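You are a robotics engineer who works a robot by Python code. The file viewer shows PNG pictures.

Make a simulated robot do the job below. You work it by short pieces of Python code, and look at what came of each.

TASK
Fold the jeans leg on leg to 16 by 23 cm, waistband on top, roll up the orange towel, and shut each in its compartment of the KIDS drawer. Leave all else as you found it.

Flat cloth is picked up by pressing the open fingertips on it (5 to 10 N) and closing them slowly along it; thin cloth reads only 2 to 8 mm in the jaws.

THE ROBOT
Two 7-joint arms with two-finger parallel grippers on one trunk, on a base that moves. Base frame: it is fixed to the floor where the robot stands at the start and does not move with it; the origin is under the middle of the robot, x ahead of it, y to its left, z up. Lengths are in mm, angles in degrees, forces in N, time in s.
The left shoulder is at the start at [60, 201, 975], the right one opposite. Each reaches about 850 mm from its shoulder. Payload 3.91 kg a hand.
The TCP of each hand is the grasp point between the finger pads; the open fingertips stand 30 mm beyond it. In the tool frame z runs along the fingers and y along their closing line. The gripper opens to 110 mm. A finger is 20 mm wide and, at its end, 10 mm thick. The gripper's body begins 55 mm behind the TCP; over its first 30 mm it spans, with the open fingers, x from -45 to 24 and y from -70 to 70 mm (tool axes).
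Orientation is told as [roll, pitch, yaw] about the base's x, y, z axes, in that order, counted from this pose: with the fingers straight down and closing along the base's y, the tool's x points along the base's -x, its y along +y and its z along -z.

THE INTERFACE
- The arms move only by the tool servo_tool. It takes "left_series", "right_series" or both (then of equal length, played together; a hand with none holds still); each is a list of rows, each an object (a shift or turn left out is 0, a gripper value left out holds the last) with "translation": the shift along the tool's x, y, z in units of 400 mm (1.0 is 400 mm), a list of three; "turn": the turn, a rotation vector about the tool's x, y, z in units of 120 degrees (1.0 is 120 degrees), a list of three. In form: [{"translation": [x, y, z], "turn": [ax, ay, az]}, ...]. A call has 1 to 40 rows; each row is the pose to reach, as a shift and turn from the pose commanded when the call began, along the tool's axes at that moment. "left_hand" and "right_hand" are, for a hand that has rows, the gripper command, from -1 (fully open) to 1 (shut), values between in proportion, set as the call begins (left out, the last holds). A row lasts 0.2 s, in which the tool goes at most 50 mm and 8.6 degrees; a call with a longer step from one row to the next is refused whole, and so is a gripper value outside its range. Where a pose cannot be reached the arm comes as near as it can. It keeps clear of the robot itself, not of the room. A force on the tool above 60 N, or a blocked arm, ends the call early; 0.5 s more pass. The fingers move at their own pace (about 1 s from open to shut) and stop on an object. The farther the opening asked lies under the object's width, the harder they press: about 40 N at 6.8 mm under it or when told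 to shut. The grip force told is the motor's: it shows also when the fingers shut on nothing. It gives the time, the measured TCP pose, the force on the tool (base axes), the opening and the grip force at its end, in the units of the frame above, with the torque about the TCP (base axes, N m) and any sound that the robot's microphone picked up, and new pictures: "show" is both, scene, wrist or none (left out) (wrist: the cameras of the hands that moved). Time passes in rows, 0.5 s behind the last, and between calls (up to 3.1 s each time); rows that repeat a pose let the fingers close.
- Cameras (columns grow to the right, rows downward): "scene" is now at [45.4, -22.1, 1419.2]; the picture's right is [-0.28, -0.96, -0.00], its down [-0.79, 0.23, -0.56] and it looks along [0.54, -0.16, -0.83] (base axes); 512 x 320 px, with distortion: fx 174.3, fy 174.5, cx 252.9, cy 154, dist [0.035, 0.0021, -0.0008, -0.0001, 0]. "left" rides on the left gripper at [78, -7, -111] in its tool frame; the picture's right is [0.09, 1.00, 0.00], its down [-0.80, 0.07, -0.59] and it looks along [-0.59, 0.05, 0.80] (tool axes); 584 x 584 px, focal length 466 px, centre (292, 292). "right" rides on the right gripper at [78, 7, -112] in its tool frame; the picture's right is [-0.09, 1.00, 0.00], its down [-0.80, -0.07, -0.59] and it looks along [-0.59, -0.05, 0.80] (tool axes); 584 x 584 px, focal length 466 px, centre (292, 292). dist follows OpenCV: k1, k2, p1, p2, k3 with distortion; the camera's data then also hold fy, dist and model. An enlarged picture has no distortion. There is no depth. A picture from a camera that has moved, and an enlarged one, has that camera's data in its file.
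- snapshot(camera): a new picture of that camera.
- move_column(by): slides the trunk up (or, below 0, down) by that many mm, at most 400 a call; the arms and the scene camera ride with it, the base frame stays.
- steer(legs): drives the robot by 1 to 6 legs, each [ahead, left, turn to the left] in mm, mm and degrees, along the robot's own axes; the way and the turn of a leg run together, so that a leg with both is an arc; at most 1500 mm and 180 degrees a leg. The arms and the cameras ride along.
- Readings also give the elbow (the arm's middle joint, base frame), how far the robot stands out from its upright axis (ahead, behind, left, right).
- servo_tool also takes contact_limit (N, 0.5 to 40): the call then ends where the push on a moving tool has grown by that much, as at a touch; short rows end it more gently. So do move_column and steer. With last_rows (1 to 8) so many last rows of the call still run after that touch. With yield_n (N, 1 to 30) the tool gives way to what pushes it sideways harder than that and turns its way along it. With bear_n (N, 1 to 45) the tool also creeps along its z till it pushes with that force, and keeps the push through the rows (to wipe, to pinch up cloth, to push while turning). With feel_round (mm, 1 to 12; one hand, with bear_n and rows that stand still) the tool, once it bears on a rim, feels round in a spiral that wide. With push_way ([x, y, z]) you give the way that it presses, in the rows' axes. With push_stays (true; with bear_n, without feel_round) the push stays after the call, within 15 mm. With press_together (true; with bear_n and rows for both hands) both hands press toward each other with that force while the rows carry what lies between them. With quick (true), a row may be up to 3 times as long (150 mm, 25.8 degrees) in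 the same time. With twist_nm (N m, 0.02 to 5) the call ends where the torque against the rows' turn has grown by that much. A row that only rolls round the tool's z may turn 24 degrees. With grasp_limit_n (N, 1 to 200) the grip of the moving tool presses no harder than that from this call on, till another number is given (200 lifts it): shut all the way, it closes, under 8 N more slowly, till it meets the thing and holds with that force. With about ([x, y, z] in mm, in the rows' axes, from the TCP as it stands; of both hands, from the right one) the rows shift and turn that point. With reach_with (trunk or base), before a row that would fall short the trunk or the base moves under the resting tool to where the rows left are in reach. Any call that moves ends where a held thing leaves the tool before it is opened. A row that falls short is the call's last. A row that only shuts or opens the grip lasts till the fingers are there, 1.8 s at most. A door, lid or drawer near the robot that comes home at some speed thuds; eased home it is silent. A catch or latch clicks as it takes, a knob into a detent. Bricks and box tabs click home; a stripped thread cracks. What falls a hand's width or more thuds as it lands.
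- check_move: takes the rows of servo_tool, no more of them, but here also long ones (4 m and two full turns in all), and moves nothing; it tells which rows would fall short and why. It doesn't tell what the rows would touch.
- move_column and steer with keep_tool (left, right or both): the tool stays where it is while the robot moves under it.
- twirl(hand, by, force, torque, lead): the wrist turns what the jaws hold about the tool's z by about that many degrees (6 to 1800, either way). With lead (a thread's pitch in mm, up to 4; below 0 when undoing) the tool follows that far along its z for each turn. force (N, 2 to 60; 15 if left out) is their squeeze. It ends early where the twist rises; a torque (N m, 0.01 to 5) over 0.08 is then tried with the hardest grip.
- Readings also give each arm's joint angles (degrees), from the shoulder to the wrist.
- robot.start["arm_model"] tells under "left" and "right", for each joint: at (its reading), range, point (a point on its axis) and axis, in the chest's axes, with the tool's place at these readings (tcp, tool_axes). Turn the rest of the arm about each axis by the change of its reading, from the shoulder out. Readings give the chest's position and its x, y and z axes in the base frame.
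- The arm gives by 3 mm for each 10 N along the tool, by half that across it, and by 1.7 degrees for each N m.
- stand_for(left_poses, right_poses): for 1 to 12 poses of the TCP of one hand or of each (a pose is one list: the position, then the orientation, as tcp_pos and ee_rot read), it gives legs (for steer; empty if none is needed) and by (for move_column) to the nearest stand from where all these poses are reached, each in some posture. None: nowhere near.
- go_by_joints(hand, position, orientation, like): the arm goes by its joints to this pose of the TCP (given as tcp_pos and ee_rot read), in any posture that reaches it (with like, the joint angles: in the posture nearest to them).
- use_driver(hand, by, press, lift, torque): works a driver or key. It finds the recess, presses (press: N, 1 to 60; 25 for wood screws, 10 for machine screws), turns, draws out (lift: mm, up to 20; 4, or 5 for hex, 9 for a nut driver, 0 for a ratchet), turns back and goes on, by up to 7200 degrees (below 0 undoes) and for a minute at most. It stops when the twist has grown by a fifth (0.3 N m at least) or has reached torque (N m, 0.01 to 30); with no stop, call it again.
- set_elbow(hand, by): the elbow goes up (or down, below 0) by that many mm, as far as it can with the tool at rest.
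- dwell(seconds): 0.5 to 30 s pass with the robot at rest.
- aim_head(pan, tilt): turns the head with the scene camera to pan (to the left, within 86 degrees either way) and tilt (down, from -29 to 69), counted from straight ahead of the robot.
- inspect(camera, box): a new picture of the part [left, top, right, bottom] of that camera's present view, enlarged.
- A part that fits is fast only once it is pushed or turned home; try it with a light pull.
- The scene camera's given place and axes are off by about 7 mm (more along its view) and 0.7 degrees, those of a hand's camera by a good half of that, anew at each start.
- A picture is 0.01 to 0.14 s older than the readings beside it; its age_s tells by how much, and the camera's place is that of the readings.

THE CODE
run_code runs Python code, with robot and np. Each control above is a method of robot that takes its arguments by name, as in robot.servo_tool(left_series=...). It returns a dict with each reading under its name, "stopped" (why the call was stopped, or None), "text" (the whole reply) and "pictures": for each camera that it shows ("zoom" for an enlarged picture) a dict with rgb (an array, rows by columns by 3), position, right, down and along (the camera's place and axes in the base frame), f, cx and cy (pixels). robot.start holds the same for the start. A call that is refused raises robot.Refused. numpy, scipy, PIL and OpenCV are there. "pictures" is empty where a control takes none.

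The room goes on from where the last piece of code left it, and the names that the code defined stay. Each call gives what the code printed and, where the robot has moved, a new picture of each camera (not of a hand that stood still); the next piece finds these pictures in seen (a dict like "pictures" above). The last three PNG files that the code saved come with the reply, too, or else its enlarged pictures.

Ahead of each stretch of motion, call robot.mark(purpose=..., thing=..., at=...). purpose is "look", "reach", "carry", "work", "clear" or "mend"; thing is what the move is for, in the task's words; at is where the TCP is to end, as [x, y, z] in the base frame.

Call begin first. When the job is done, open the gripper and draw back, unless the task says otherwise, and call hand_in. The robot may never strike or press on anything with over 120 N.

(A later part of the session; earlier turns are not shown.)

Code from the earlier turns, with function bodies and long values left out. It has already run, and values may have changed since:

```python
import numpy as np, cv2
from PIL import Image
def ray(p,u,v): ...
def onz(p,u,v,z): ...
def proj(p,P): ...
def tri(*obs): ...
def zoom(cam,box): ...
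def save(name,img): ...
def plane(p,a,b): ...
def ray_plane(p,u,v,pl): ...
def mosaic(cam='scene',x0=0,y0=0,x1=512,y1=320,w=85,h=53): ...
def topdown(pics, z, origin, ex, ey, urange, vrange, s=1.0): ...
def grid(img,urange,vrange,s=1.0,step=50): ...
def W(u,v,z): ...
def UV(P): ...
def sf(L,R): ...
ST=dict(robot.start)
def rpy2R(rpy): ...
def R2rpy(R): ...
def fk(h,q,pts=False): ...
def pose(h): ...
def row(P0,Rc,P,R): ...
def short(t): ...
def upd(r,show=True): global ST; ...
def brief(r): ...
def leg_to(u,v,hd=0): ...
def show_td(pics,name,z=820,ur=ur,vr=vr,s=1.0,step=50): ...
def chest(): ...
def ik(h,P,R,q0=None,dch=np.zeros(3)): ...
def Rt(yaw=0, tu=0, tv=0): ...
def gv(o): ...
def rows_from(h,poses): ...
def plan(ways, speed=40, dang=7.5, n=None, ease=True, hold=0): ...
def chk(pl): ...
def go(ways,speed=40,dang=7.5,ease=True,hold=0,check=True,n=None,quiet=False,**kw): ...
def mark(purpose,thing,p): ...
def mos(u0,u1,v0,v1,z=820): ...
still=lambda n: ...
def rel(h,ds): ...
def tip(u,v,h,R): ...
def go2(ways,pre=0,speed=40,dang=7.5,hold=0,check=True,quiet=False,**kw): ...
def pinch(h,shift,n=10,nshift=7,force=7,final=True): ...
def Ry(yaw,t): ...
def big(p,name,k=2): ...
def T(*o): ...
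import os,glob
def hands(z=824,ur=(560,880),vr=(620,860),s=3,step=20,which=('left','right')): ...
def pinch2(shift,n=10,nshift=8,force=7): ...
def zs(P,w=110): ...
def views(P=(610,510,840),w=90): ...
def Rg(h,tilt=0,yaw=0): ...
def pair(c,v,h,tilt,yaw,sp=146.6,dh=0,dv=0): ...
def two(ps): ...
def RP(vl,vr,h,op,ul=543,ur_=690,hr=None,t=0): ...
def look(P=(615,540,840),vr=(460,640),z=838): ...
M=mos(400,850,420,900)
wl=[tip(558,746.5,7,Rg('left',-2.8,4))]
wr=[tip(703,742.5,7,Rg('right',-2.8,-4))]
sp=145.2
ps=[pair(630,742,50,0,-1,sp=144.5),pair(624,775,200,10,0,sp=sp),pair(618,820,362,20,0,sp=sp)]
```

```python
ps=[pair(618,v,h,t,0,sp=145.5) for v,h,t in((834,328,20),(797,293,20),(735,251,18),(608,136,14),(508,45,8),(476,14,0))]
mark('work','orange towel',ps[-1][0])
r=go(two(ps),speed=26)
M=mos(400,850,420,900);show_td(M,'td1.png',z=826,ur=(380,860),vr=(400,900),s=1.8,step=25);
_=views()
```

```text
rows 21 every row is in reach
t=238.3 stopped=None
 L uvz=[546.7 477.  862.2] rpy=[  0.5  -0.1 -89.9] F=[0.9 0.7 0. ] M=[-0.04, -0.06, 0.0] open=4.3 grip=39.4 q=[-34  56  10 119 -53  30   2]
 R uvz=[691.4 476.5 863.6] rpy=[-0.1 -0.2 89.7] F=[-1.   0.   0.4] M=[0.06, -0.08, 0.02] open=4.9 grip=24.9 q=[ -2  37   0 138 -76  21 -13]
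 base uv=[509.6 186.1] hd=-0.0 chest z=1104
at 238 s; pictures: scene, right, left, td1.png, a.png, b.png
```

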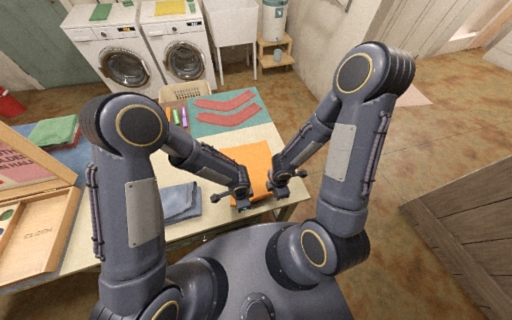

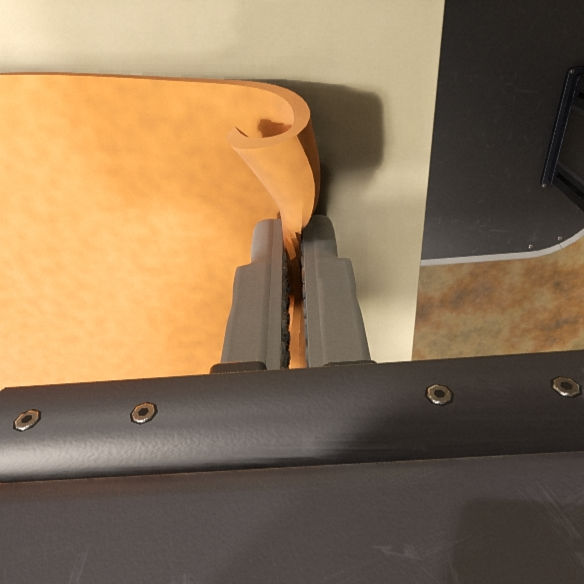

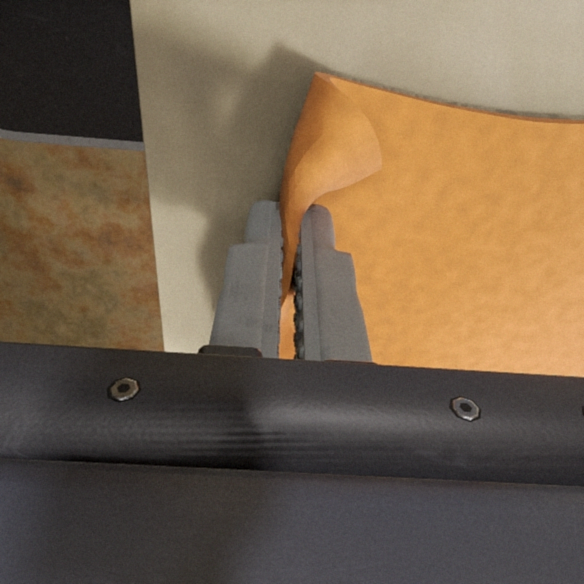

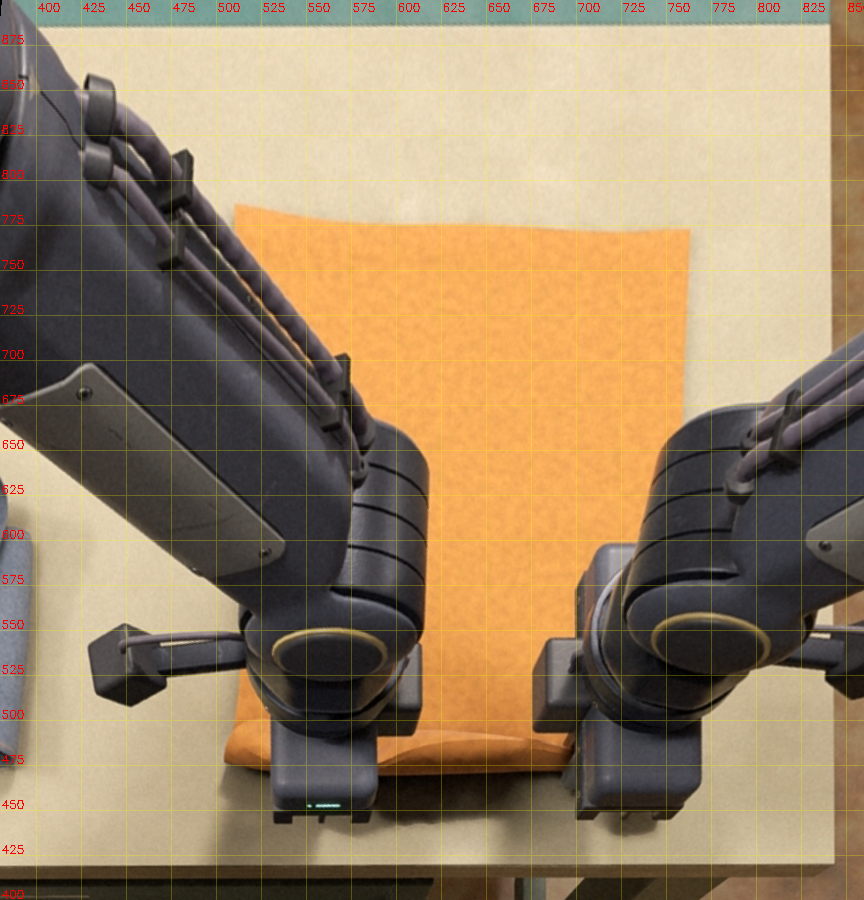

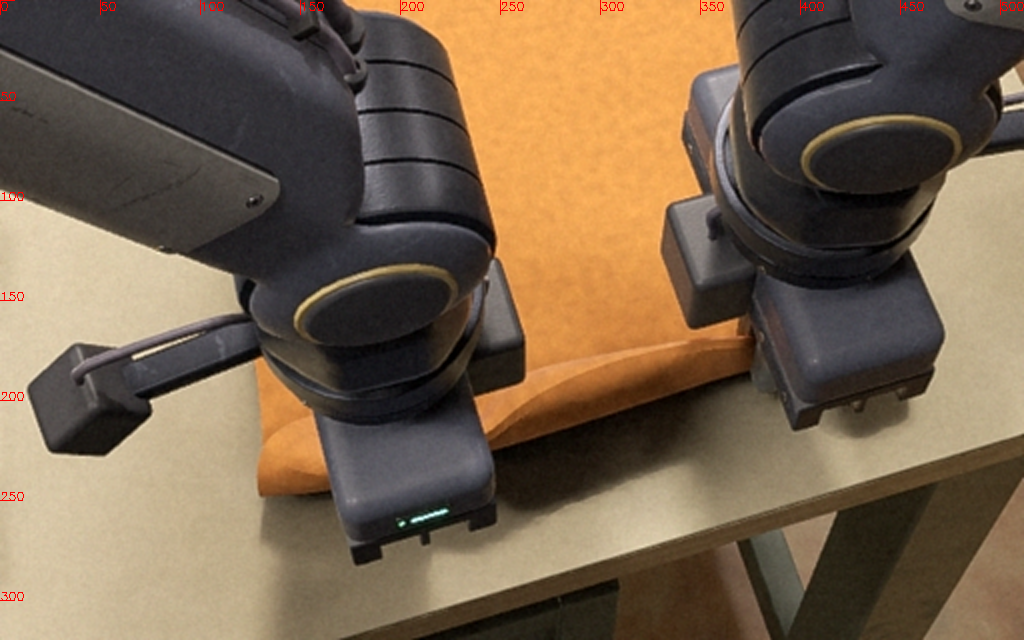

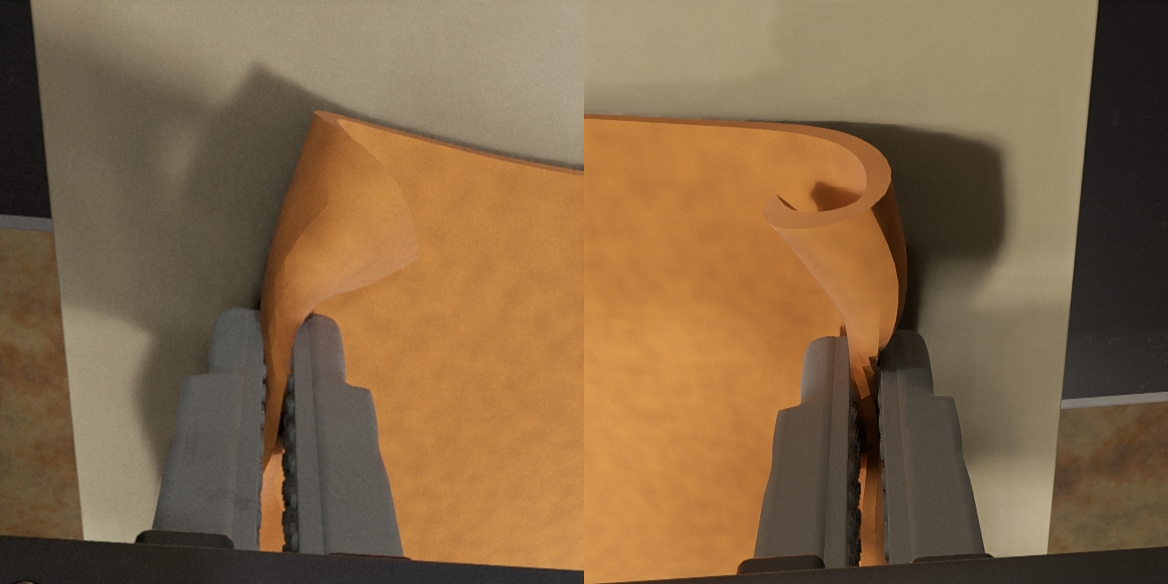

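```python
mark('work','orange towel',(546,486,858))
r=go(two([pair(618,477,8,-3,0,sp=145)]),speed=6,ease=False)
r=go2(two([pair(618,485,8,-3,0,sp=145)]),pre=1,speed=6,left_hand=gv(21),right_hand=gv(21))
_=views()
```

```text
rows 2 every row is in reach
t=239.3 stopped=None
 L uvz=[545.3 479.1 858.6] rpy=[ -3.3   0.  -90. ] F=[ 1.5  0.3 -0.1] M=[0.0, -0.07, 0.01] open=4.3 grip=40.7 q=[-29  57  13 117 -50  33  -3]
 R uvz=[690.3 478.8 858.7] rpy=[ 3.   0.1 90.2] F=[-1.4  0.   1.2] M=[0.02, -0.08, 0.0] open=4.9 grip=25.2 q=[  2  38   4 136 -68  24 -22]
 base uv=[509.6 186.1] hd=-0.1 chest z=1104
rows 4 every row is in reach
t=245.5 stopped=None
 L uvz=[545.7 486.3 857.2] rpy=[ -2.9  -0.1 -89.9] F=[0.2 0.3 0.3] M=[0.02, 0.06, 0.01] open=21.2 grip=0.0 q=[-29  57  13 116 -50  33  -4]
 R uvz=[690.3 486.  856.7] rpy=[ 3.1  0.1 90.2] F=[ 0.1 -0.   0.1] M=[0.0, 0.01, 0.02] open=20.9 grip=0.1 q=[  2  39   4 134 -67  25 -23]
 base uv=[509.6 186.1] hd=-0.0 chest z=1104
at 246 s; pictures: scene, right, left, a.png, b.png
```

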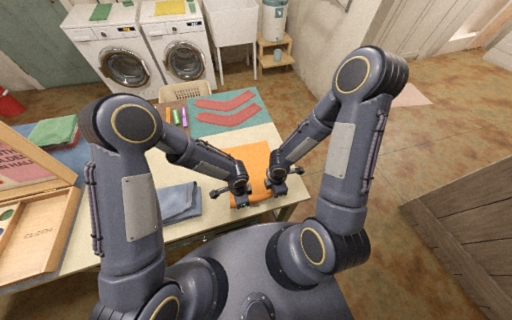

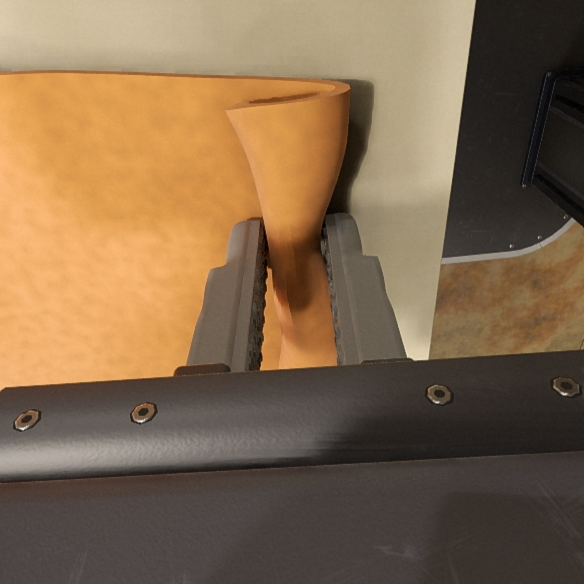

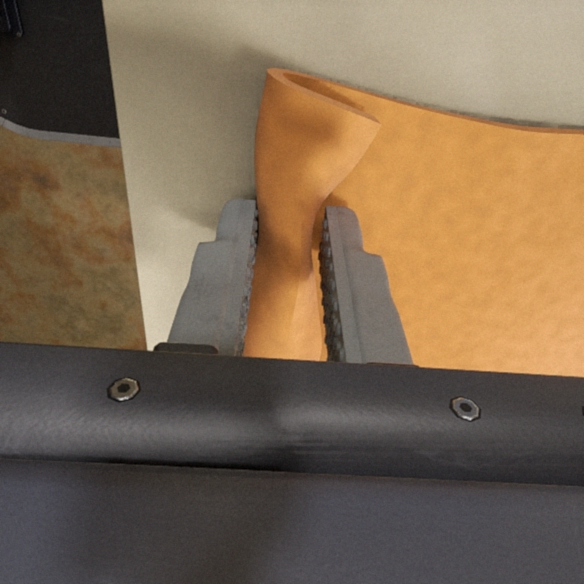

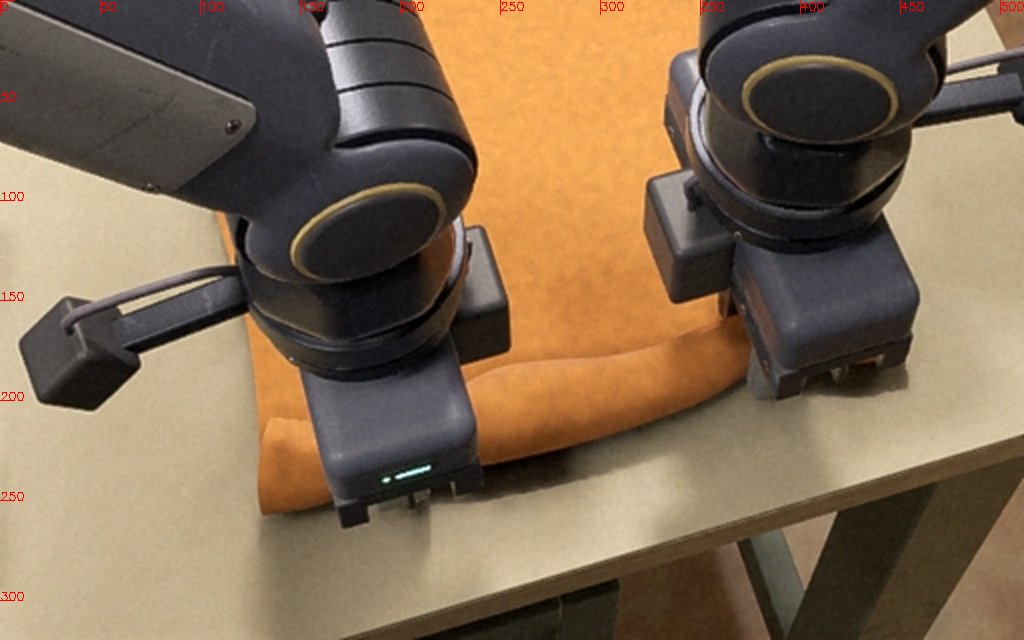

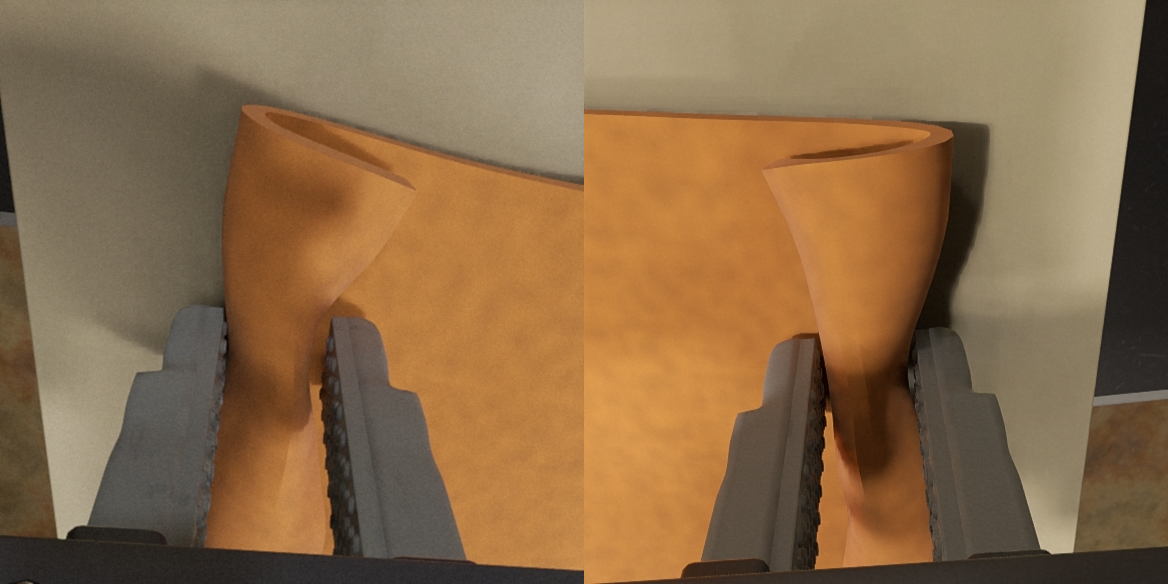

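```python
U_=dict(ul=544,ur_=693)
ps=[RP(476,476,10,36,**U_),RP(480,480,14,36,**U_),RP(487,487,17,36,**U_),RP(497,497,18,36,**U_),RP(507,507,18,36,**U_),RP(515,515,17.5,36,**U_)]
mark('work','orange towel',ps[-1][0])
r=go2(two(ps),pre=0,speed=6,left_hand=gv(36),right_hand=gv(36))
_=views((615,515,840))
```

```text
rows 10 every row is in reach
t=247.8 stopped=None
 L uvz=[544.1 533.2 868.2] rpy=[ -0.1   0.2 -89.9] F=[0.1 0.4 0.2] M=[0.0, 0.07, 0.01] open=36.2 grip=0.1 q=[-26  56  13 110 -49  37 -10]
 R uvz=[693.6 533.3 868. ] rpy=[ 0.1  0.  89.7] F=[-0.2 -0.  -0.1] M=[-0.04, 0.0, -0.01] open=36.0 grip=0.1 q=[  5  38   8 128 -61  29 -31]
 base uv=[509.6 186.1] hd=-0.0 chest z=1104
at 248 s; pictures: scene, right, left, a.png, b.png
```

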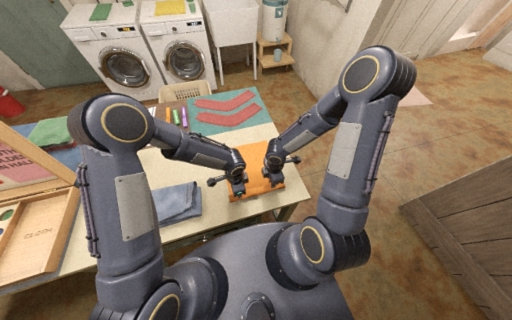

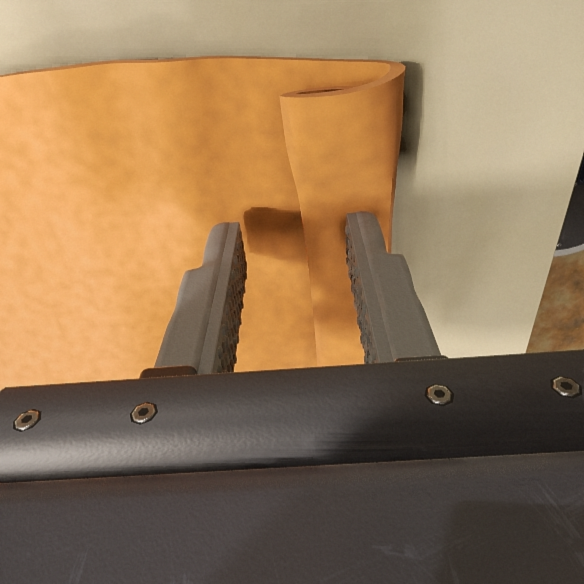

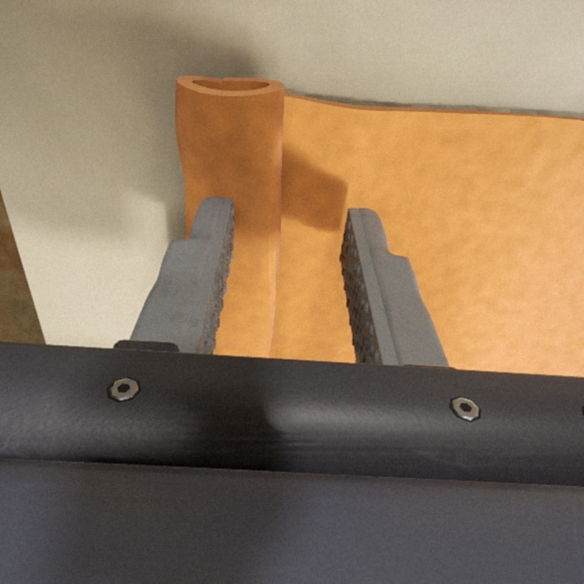

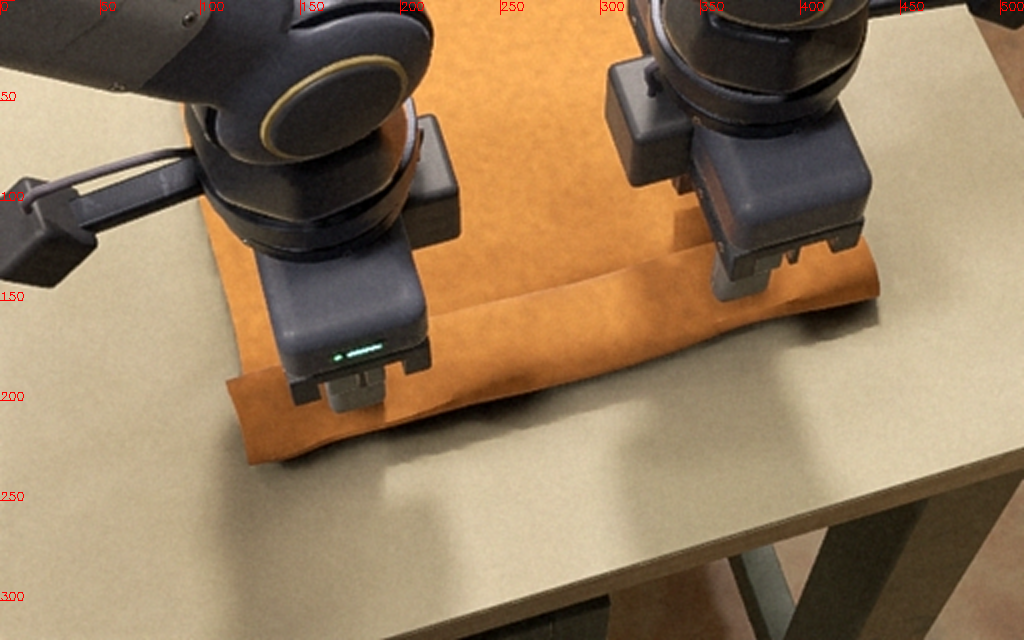

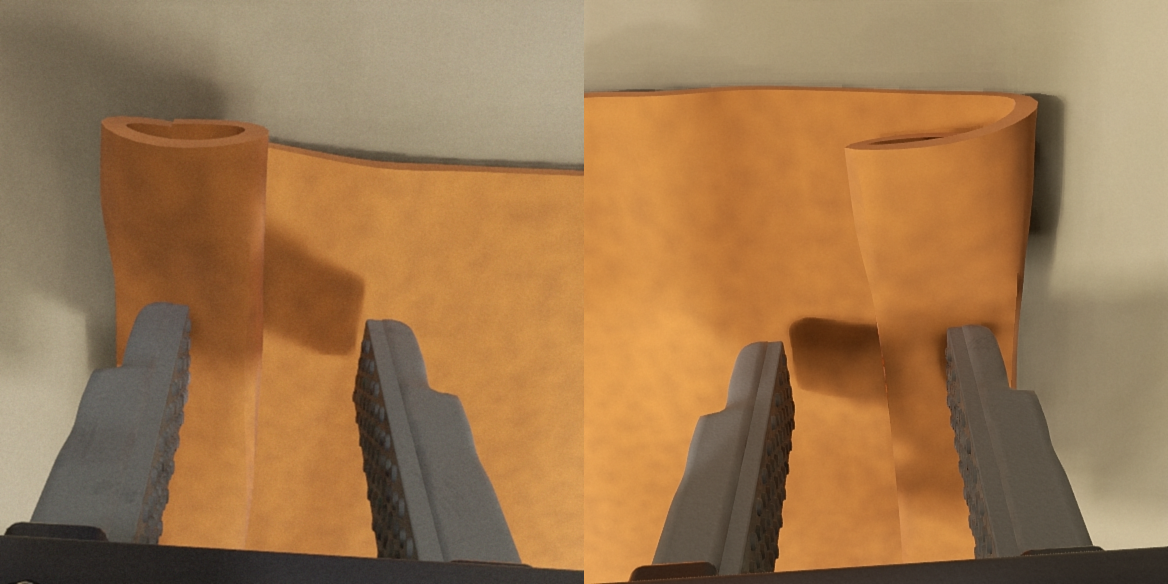

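```python
r=go2(two([RP(533,533,18.3,36,**U_)]),pre=0,speed=6)
_=views((615,525,840))
H=hands(z=836,ur=(470,790),vr=(470,620),s=3)
l=np.array(Image.open('td2.png'));rr=np.array(Image.open('td3.png'));save('td2.png',np.hstack([l[:,:430],rr[:,430:]]));os.remove('td3.png')
```

```text
rows 4 every row is in reach
t=249.1 stopped=None
 L uvz=[544.3 550.8 867.9] rpy=[ -0.1   0.2 -90. ] F=[0.1 0.2 0.1] M=[-0.01, 0.02, 0.02] open=36.2 grip=0.1 q=[-24  57  13 107 -49  39 -13]
 R uvz=[692.7 550.7 867.6] rpy=[-0.2  0.1 90.2] F=[-0.2 -0.3  0. ] M=[-0.02, -0.02, 0.0] open=36.0 grip=0.1 q=[  6  39   9 124 -59  30 -34]
 base uv=[509.6 186.1] hd=-0.0 chest z=1104
at 249 s; pictures: scene, right, left, a.png, b.png, td2.png
```

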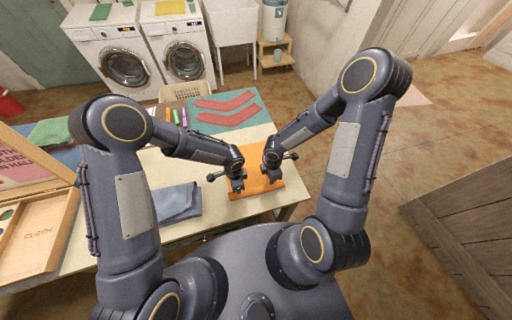

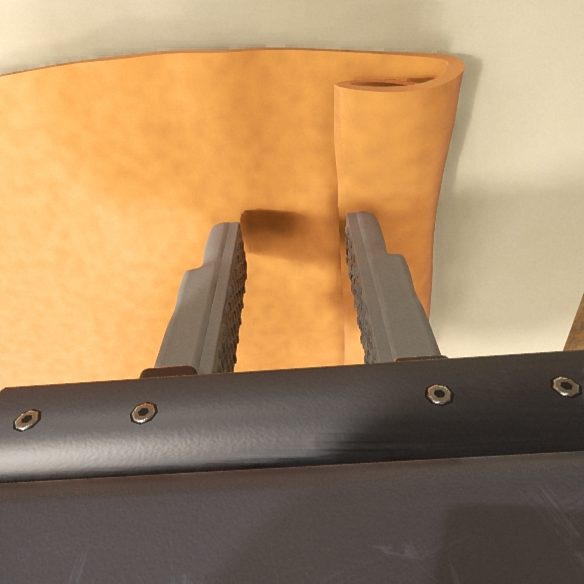

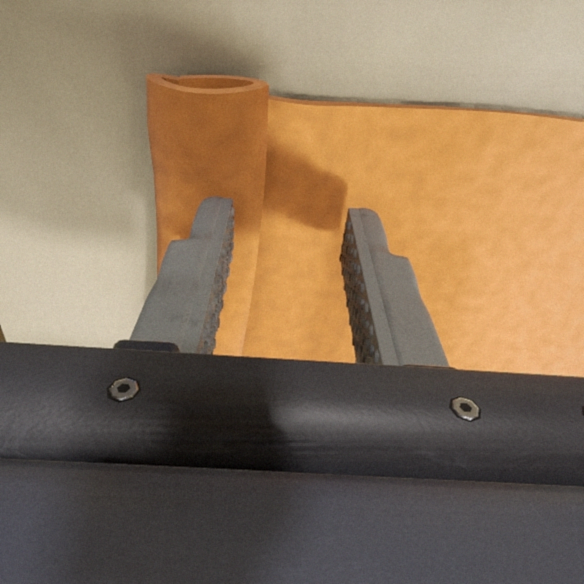

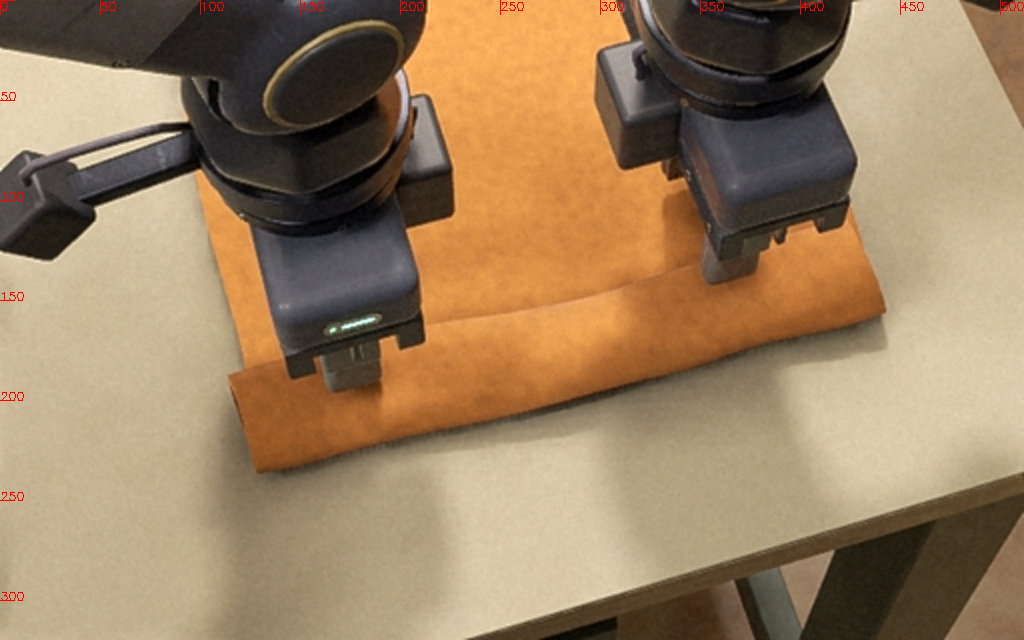

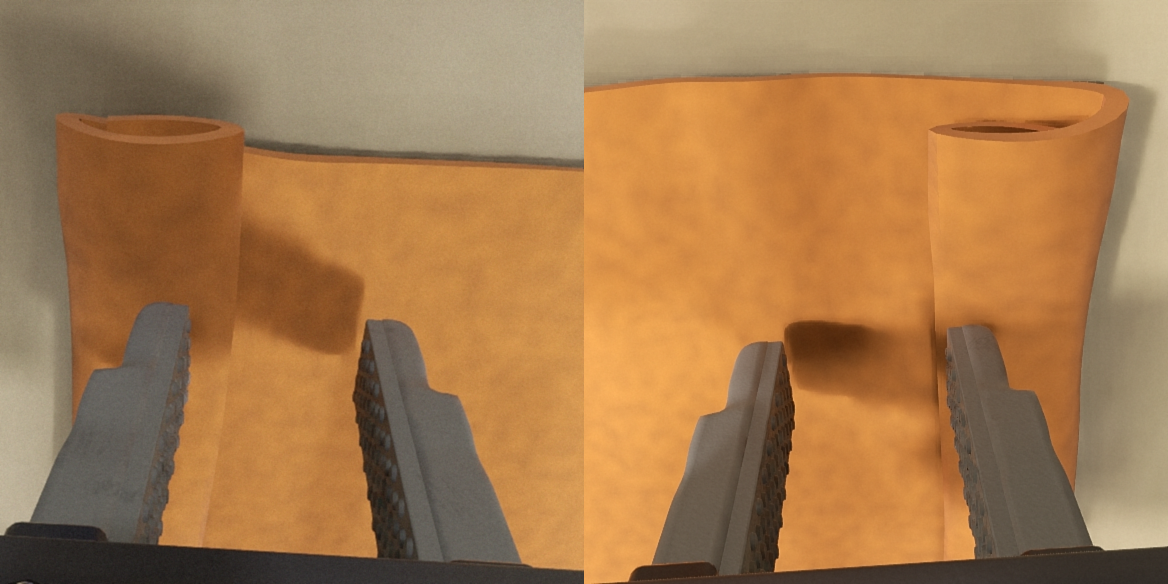

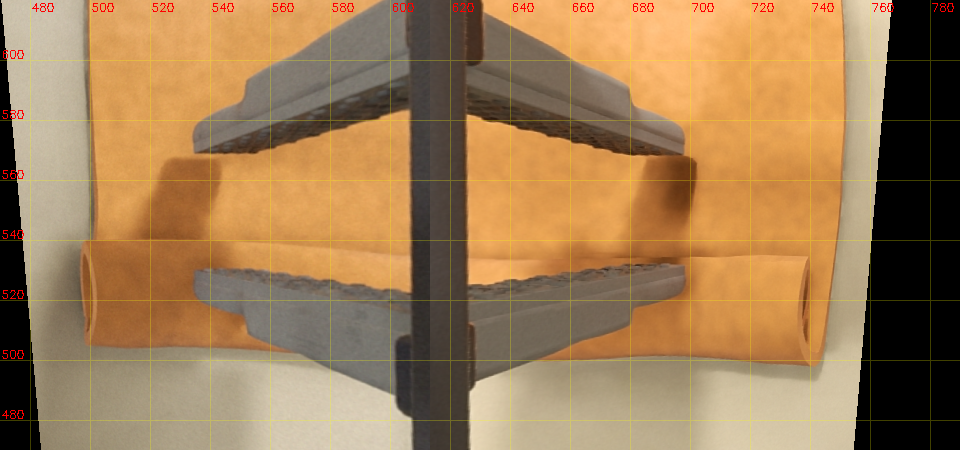

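```python
wr=[tip(693,549,31,Rg('right')),tip(692,517,33,Rg('right'))]
mark('reach','orange towel',wr[-1])
r=go2({'right':wr},speed=16,right_hand=gv(52))
def ends(h,z=834):
    # rear and front edge of the roll along the finger's line, from that hand's picture
    p=robot.snapshot(camera=h)['pictures'][h];t=UV(ST[h+'_tcp_pos'])
    return show_td([p],'td2.png',z=z,ur=(t[0]-90,t[0]+90),vr=(t[1]-70,t[1]+70),s=4,step=10)
_=ends('right')
```

```text
rows 4 every row is in reach
t=250.4 stopped=None
 L uvz=[544.5 551.  867.8] rpy=[ -0.1   0.2 -90. ] F=[-0.1  0.1  0. ] M=[-0.01, 0.03, 0.01] open=36.2 grip=0.0 q=[-24  57  13 107 -49  39 -13]
 R uvz=[691.5 517.  883.1] rpy=[ 0.1 -0.1 90. ] F=[-0.  -0.3 -0.2] M=[0.02, -0.02, 0.01] open=51.9 grip=0.0 q=[  5  34   9 131 -60  29 -31]
 base uv=[509.6 186.1] hd=-0.0 chest z=1104
at 250 s; pictures: scene, right, td2.png
```

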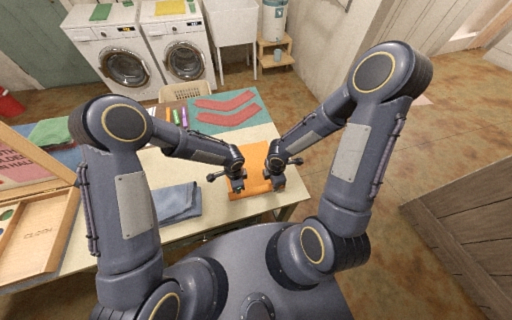

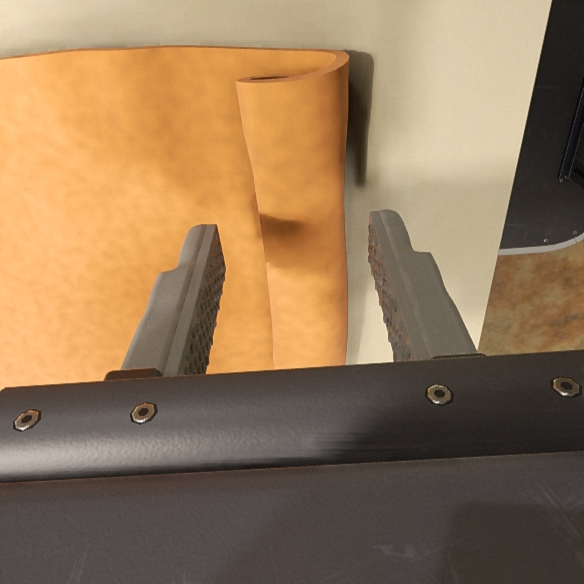

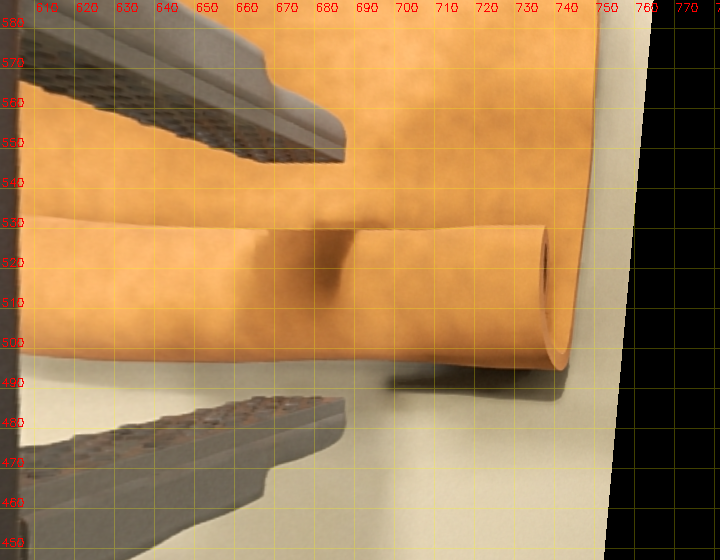

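```python
mark('work','orange towel',(692,514,857))
r=go2({'right':[tip(692,514,6.8,Rg('right'))]},speed=14,right_hand=gv(44))
r=upd(robot.servo_tool(right_series=rel('right',[(0,i*0.5,0) for i in range(1,7)]),right_hand=gv(23),grasp_limit_n=7))
wl=[tip(545,550,31,Rg('left')),tip(546,519,33,Rg('left'))]
r=go2({'left':wl},speed=16,left_hand=gv(50),grasp_limit_n=200)
_=ends('left')
a=zs((615,520,840),90)
```

```text
rows 3 every row is in reach
t=251.4 stopped=None
 L uvz=[544.4 550.8 867.9] rpy=[ -0.1   0.2 -90. ] F=[0.1 0.4 0.1] M=[0.01, 0.07, 0.02] open=36.2 grip=0.0 q=[-24  57  13 107 -49  39 -13]
 R uvz=[692.  513.7 857. ] rpy=[ 0.2 -0.1 90. ] F=[-0.2  0.1  0. ] M=[-0.02, 0.01, 0.01] open=44.1 grip=0.0 q=[  2  39   4 131 -67  24 -24]
 base uv=[509.6 186.1] hd=-0.1 chest z=1104
t=254.1 stopped=None
 L uvz=[544.3 550.8 867.8] rpy=[ -0.1   0.2 -90. ] F=[0.2 0.5 0.2] M=[0.0, 0.08, 0.01] open=36.2 grip=0.0 q=[-24  57  13 107 -49  39 -13]
 R uvz=[692.  516.7 857.3] rpy=[ 0.  -0.2 90. ] F=[-0.  -0.1  0.1] M=[-0.01, 0.01, 0.02] open=23.2 grip=0.6 q=[  2  39   4 131 -67  24 -25]
 base uv=[509.6 186.1] hd=-0.0 chest z=1104
rows 4 every row is in reach
t=255.4 stopped=None
 L uvz=[545.  519.4 882.5] rpy=[  0.2  -0.4 -90. ] F=[-0.1  0.7  0.1] M=[-0.03, 0.09, 0.01] open=50.2 grip=0.1 q=[-26  54  15 113 -50  38  -7]
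 R uvz=[692.4 517.1 857.2] rpy=[ 0.  -0.2 90. ] F=[-0.1 -0.1  0. ] M=[-0.02, -0.01, 0.01] open=22.9 grip=0.1 q=[  2  40   4 130 -67  24 -25]
 base uv=[509.6 186.1] hd=-0.0 chest z=1106
at 255 s; pictures: scene, right, left, td2.png
```

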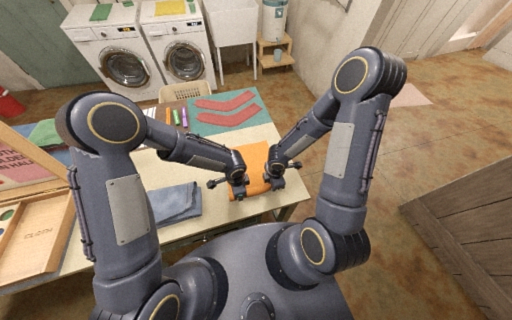

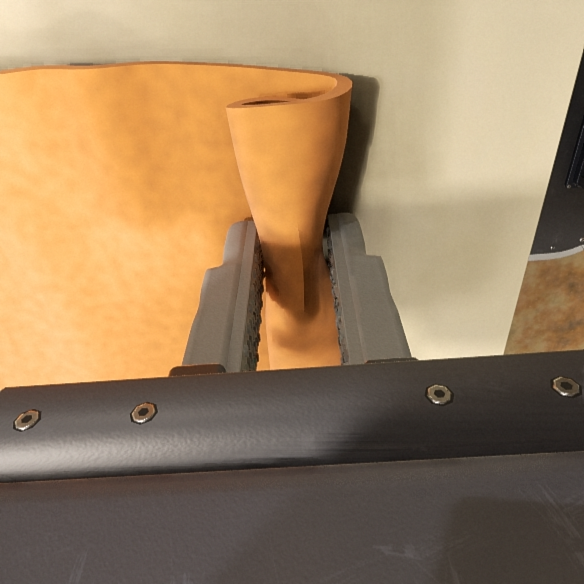

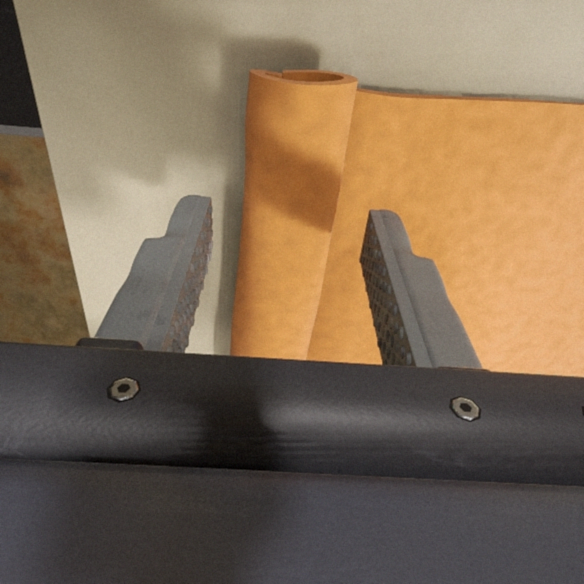

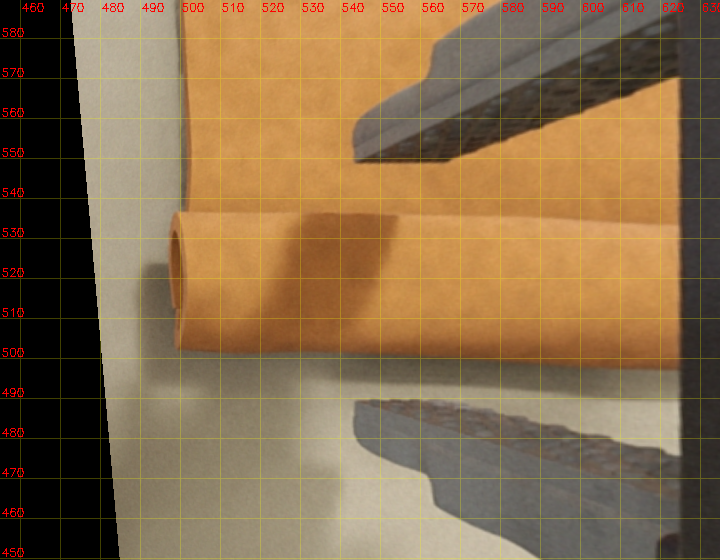

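```python
r=go2({'left':[tip(545,497+22,9,Rg('left'))]},speed=14,left_hand=gv(44))
def RS(path,op=44,ul=545,ur_=692):
    return [(tip(ul,vl+op/2,hl,Rg('left')),tip(ur_,vr+op/2,hr,Rg('right'))) for vl,hl,vr,hr in path]
ps=RS([(502,12,505,11),(508,16,510,16),(517,18.3,518,19.5),(532,18.6,531,20),(548,19,546,19.5),(562,19,560,19)])
mark('work','orange towel',ps[-1][0])
r=go2(two(ps),speed=8,right_hand=gv(44))
def look2(vc,z=836):
    _=views((615,vc,840))
    H=hands(z=z,ur=(470,790),vr=(vc-70,vc+80),s=3)
    l=np.array(Image.open('td2.png'));rr=np.array(Image.open('td3.png'));save('td2.png',np.hstack([l[:,:445],rr[:,445:]]));os.remove('td3.png')
look2(550)
```

```text
rows 3 every row is in reach
t=256.5 stopped=None
 L uvz=[545.5 518.  859.4] rpy=[  0.1   0.3 -90. ] F=[-0.1  0.6 -0.1] M=[-0.04, 0.08, 0.02] open=44.4 grip=0.0 q=[-28  57  12 113 -52  35  -5]
 R uvz=[692.4 517.1 857.4] rpy=[ 0.  -0.2 90. ] F=[-0.  -0.1  0. ] M=[-0.02, 0.0, 0.01] open=22.9 grip=0.3 q=[  2  40   4 130 -67  24 -25]
 base uv=[509.6 186.1] hd=-0.0 chest z=1106
rows 11 every row is in reach
t=258.9 stopped=None
 L uvz=[545.3 584.9 868.7] rpy=[ -0.2  -0.2 -90.1] F=[-0.1  0.3  0.1] M=[-0.04, 0.05, 0.02] open=44.4 grip=0.8 q=[-20  59  15 101 -48  43 -18]
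 R uvz=[691.9 581.6 868.9] rpy=[ 0.3  0.2 90. ] F=[-0.  -0.1 -0.1] M=[0.0, 0.02, 0.01] open=44.1 grip=0.1 q=[  8  42  11 118 -55  34 -40]
 base uv=[509.6 186.1] hd=-0.0 chest z=1106
at 259 s; pictures: scene, right, left, a.png, b.png, td2.png
```

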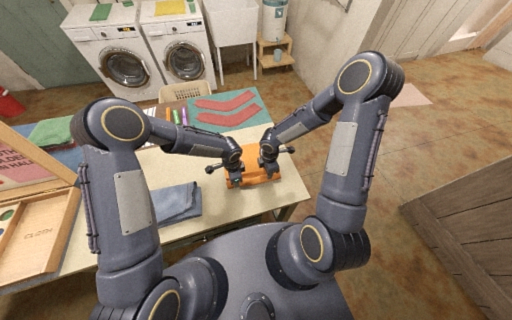

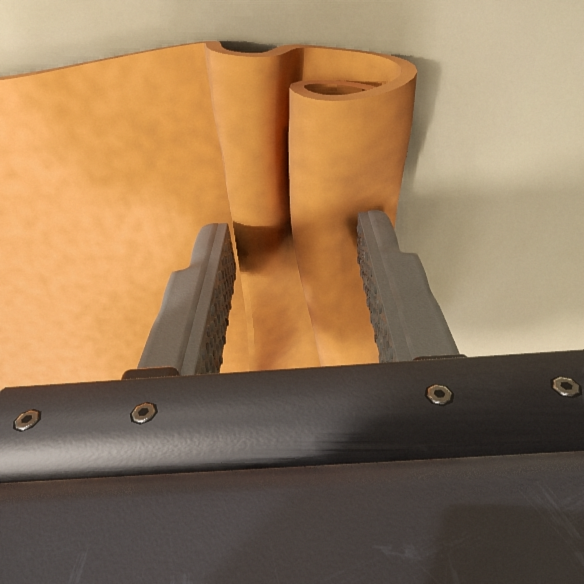

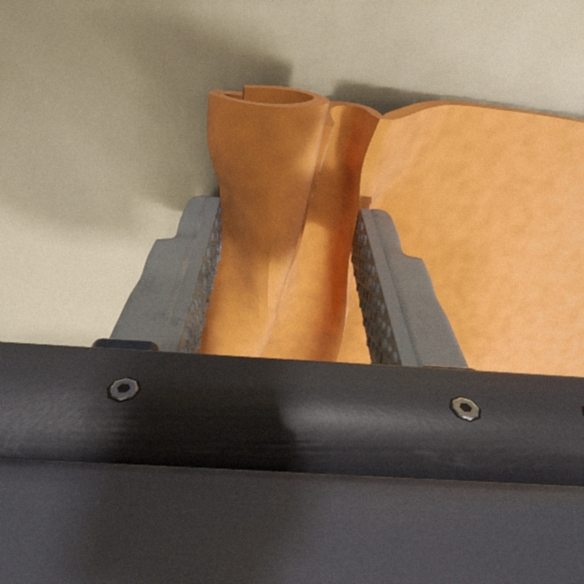

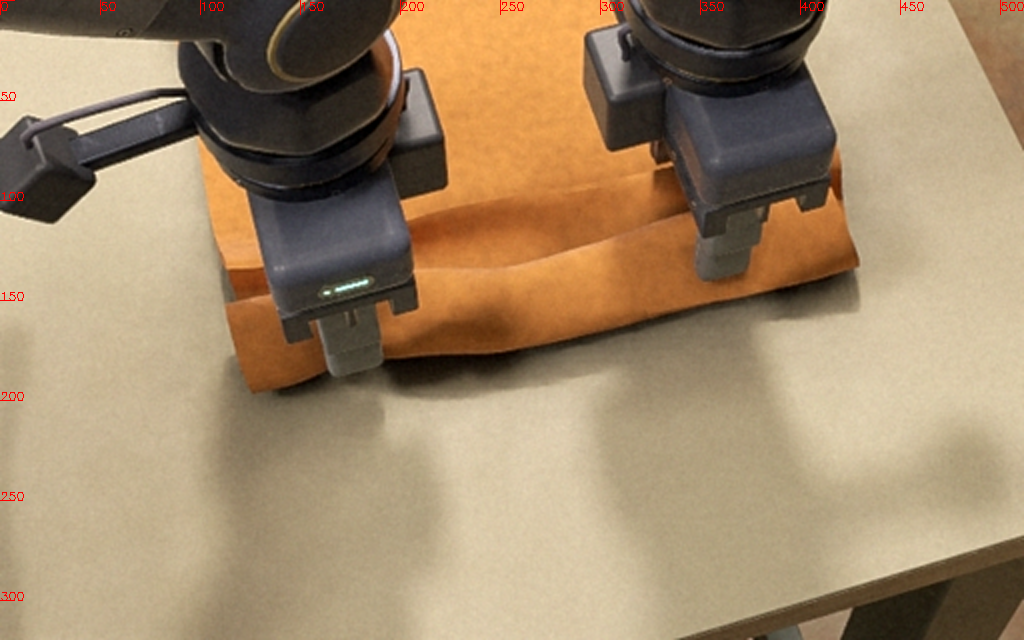

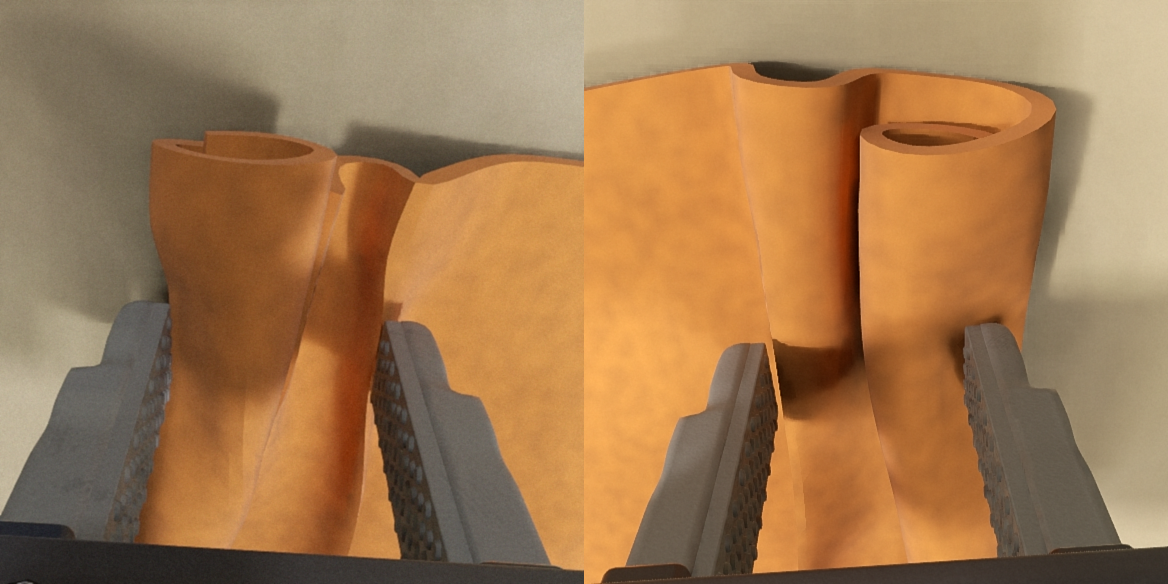

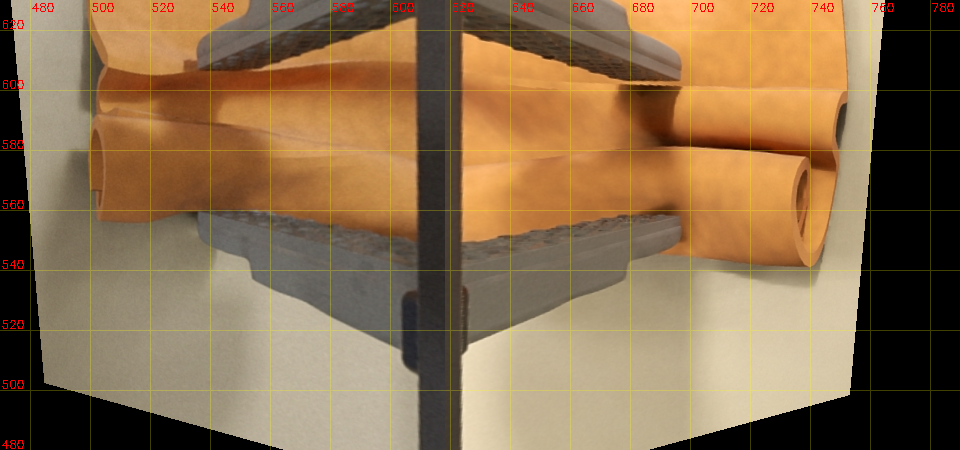

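```python
ps=[(tip(545,582,42,Rg('left')),tip(692,580,40,Rg('right'))),(tip(546,559,40,Rg('left')),tip(692,555,38,Rg('right')))]
mark('mend','orange towel',ps[-1][0])
r=go2(two(ps),speed=16)
look2(560,z=840)
```

```text
rows 5 every row is in reach
t=260.6 stopped=None
 L uvz=[545.2 558.6 890.5] rpy=[ -0.1  -0.2 -90. ] F=[0.  0.6 0.1] M=[-0.02, 0.09, 0.02] open=44.4 grip=0.0 q=[-22  55  16 106 -47  43 -15]
 R uvz=[691.7 554.9 887.6] rpy=[-0.3 -0.2 90. ] F=[-0.3  0.  -0.2] M=[-0.04, 0.0, 0.0] open=44.1 grip=0.2 q=[  7  36  11 124 -55  33 -38]
 base uv=[509.6 186.1] hd=-0.0 chest z=1106
at 261 s; pictures: scene, right, left, a.png, b.png, td2.png
```

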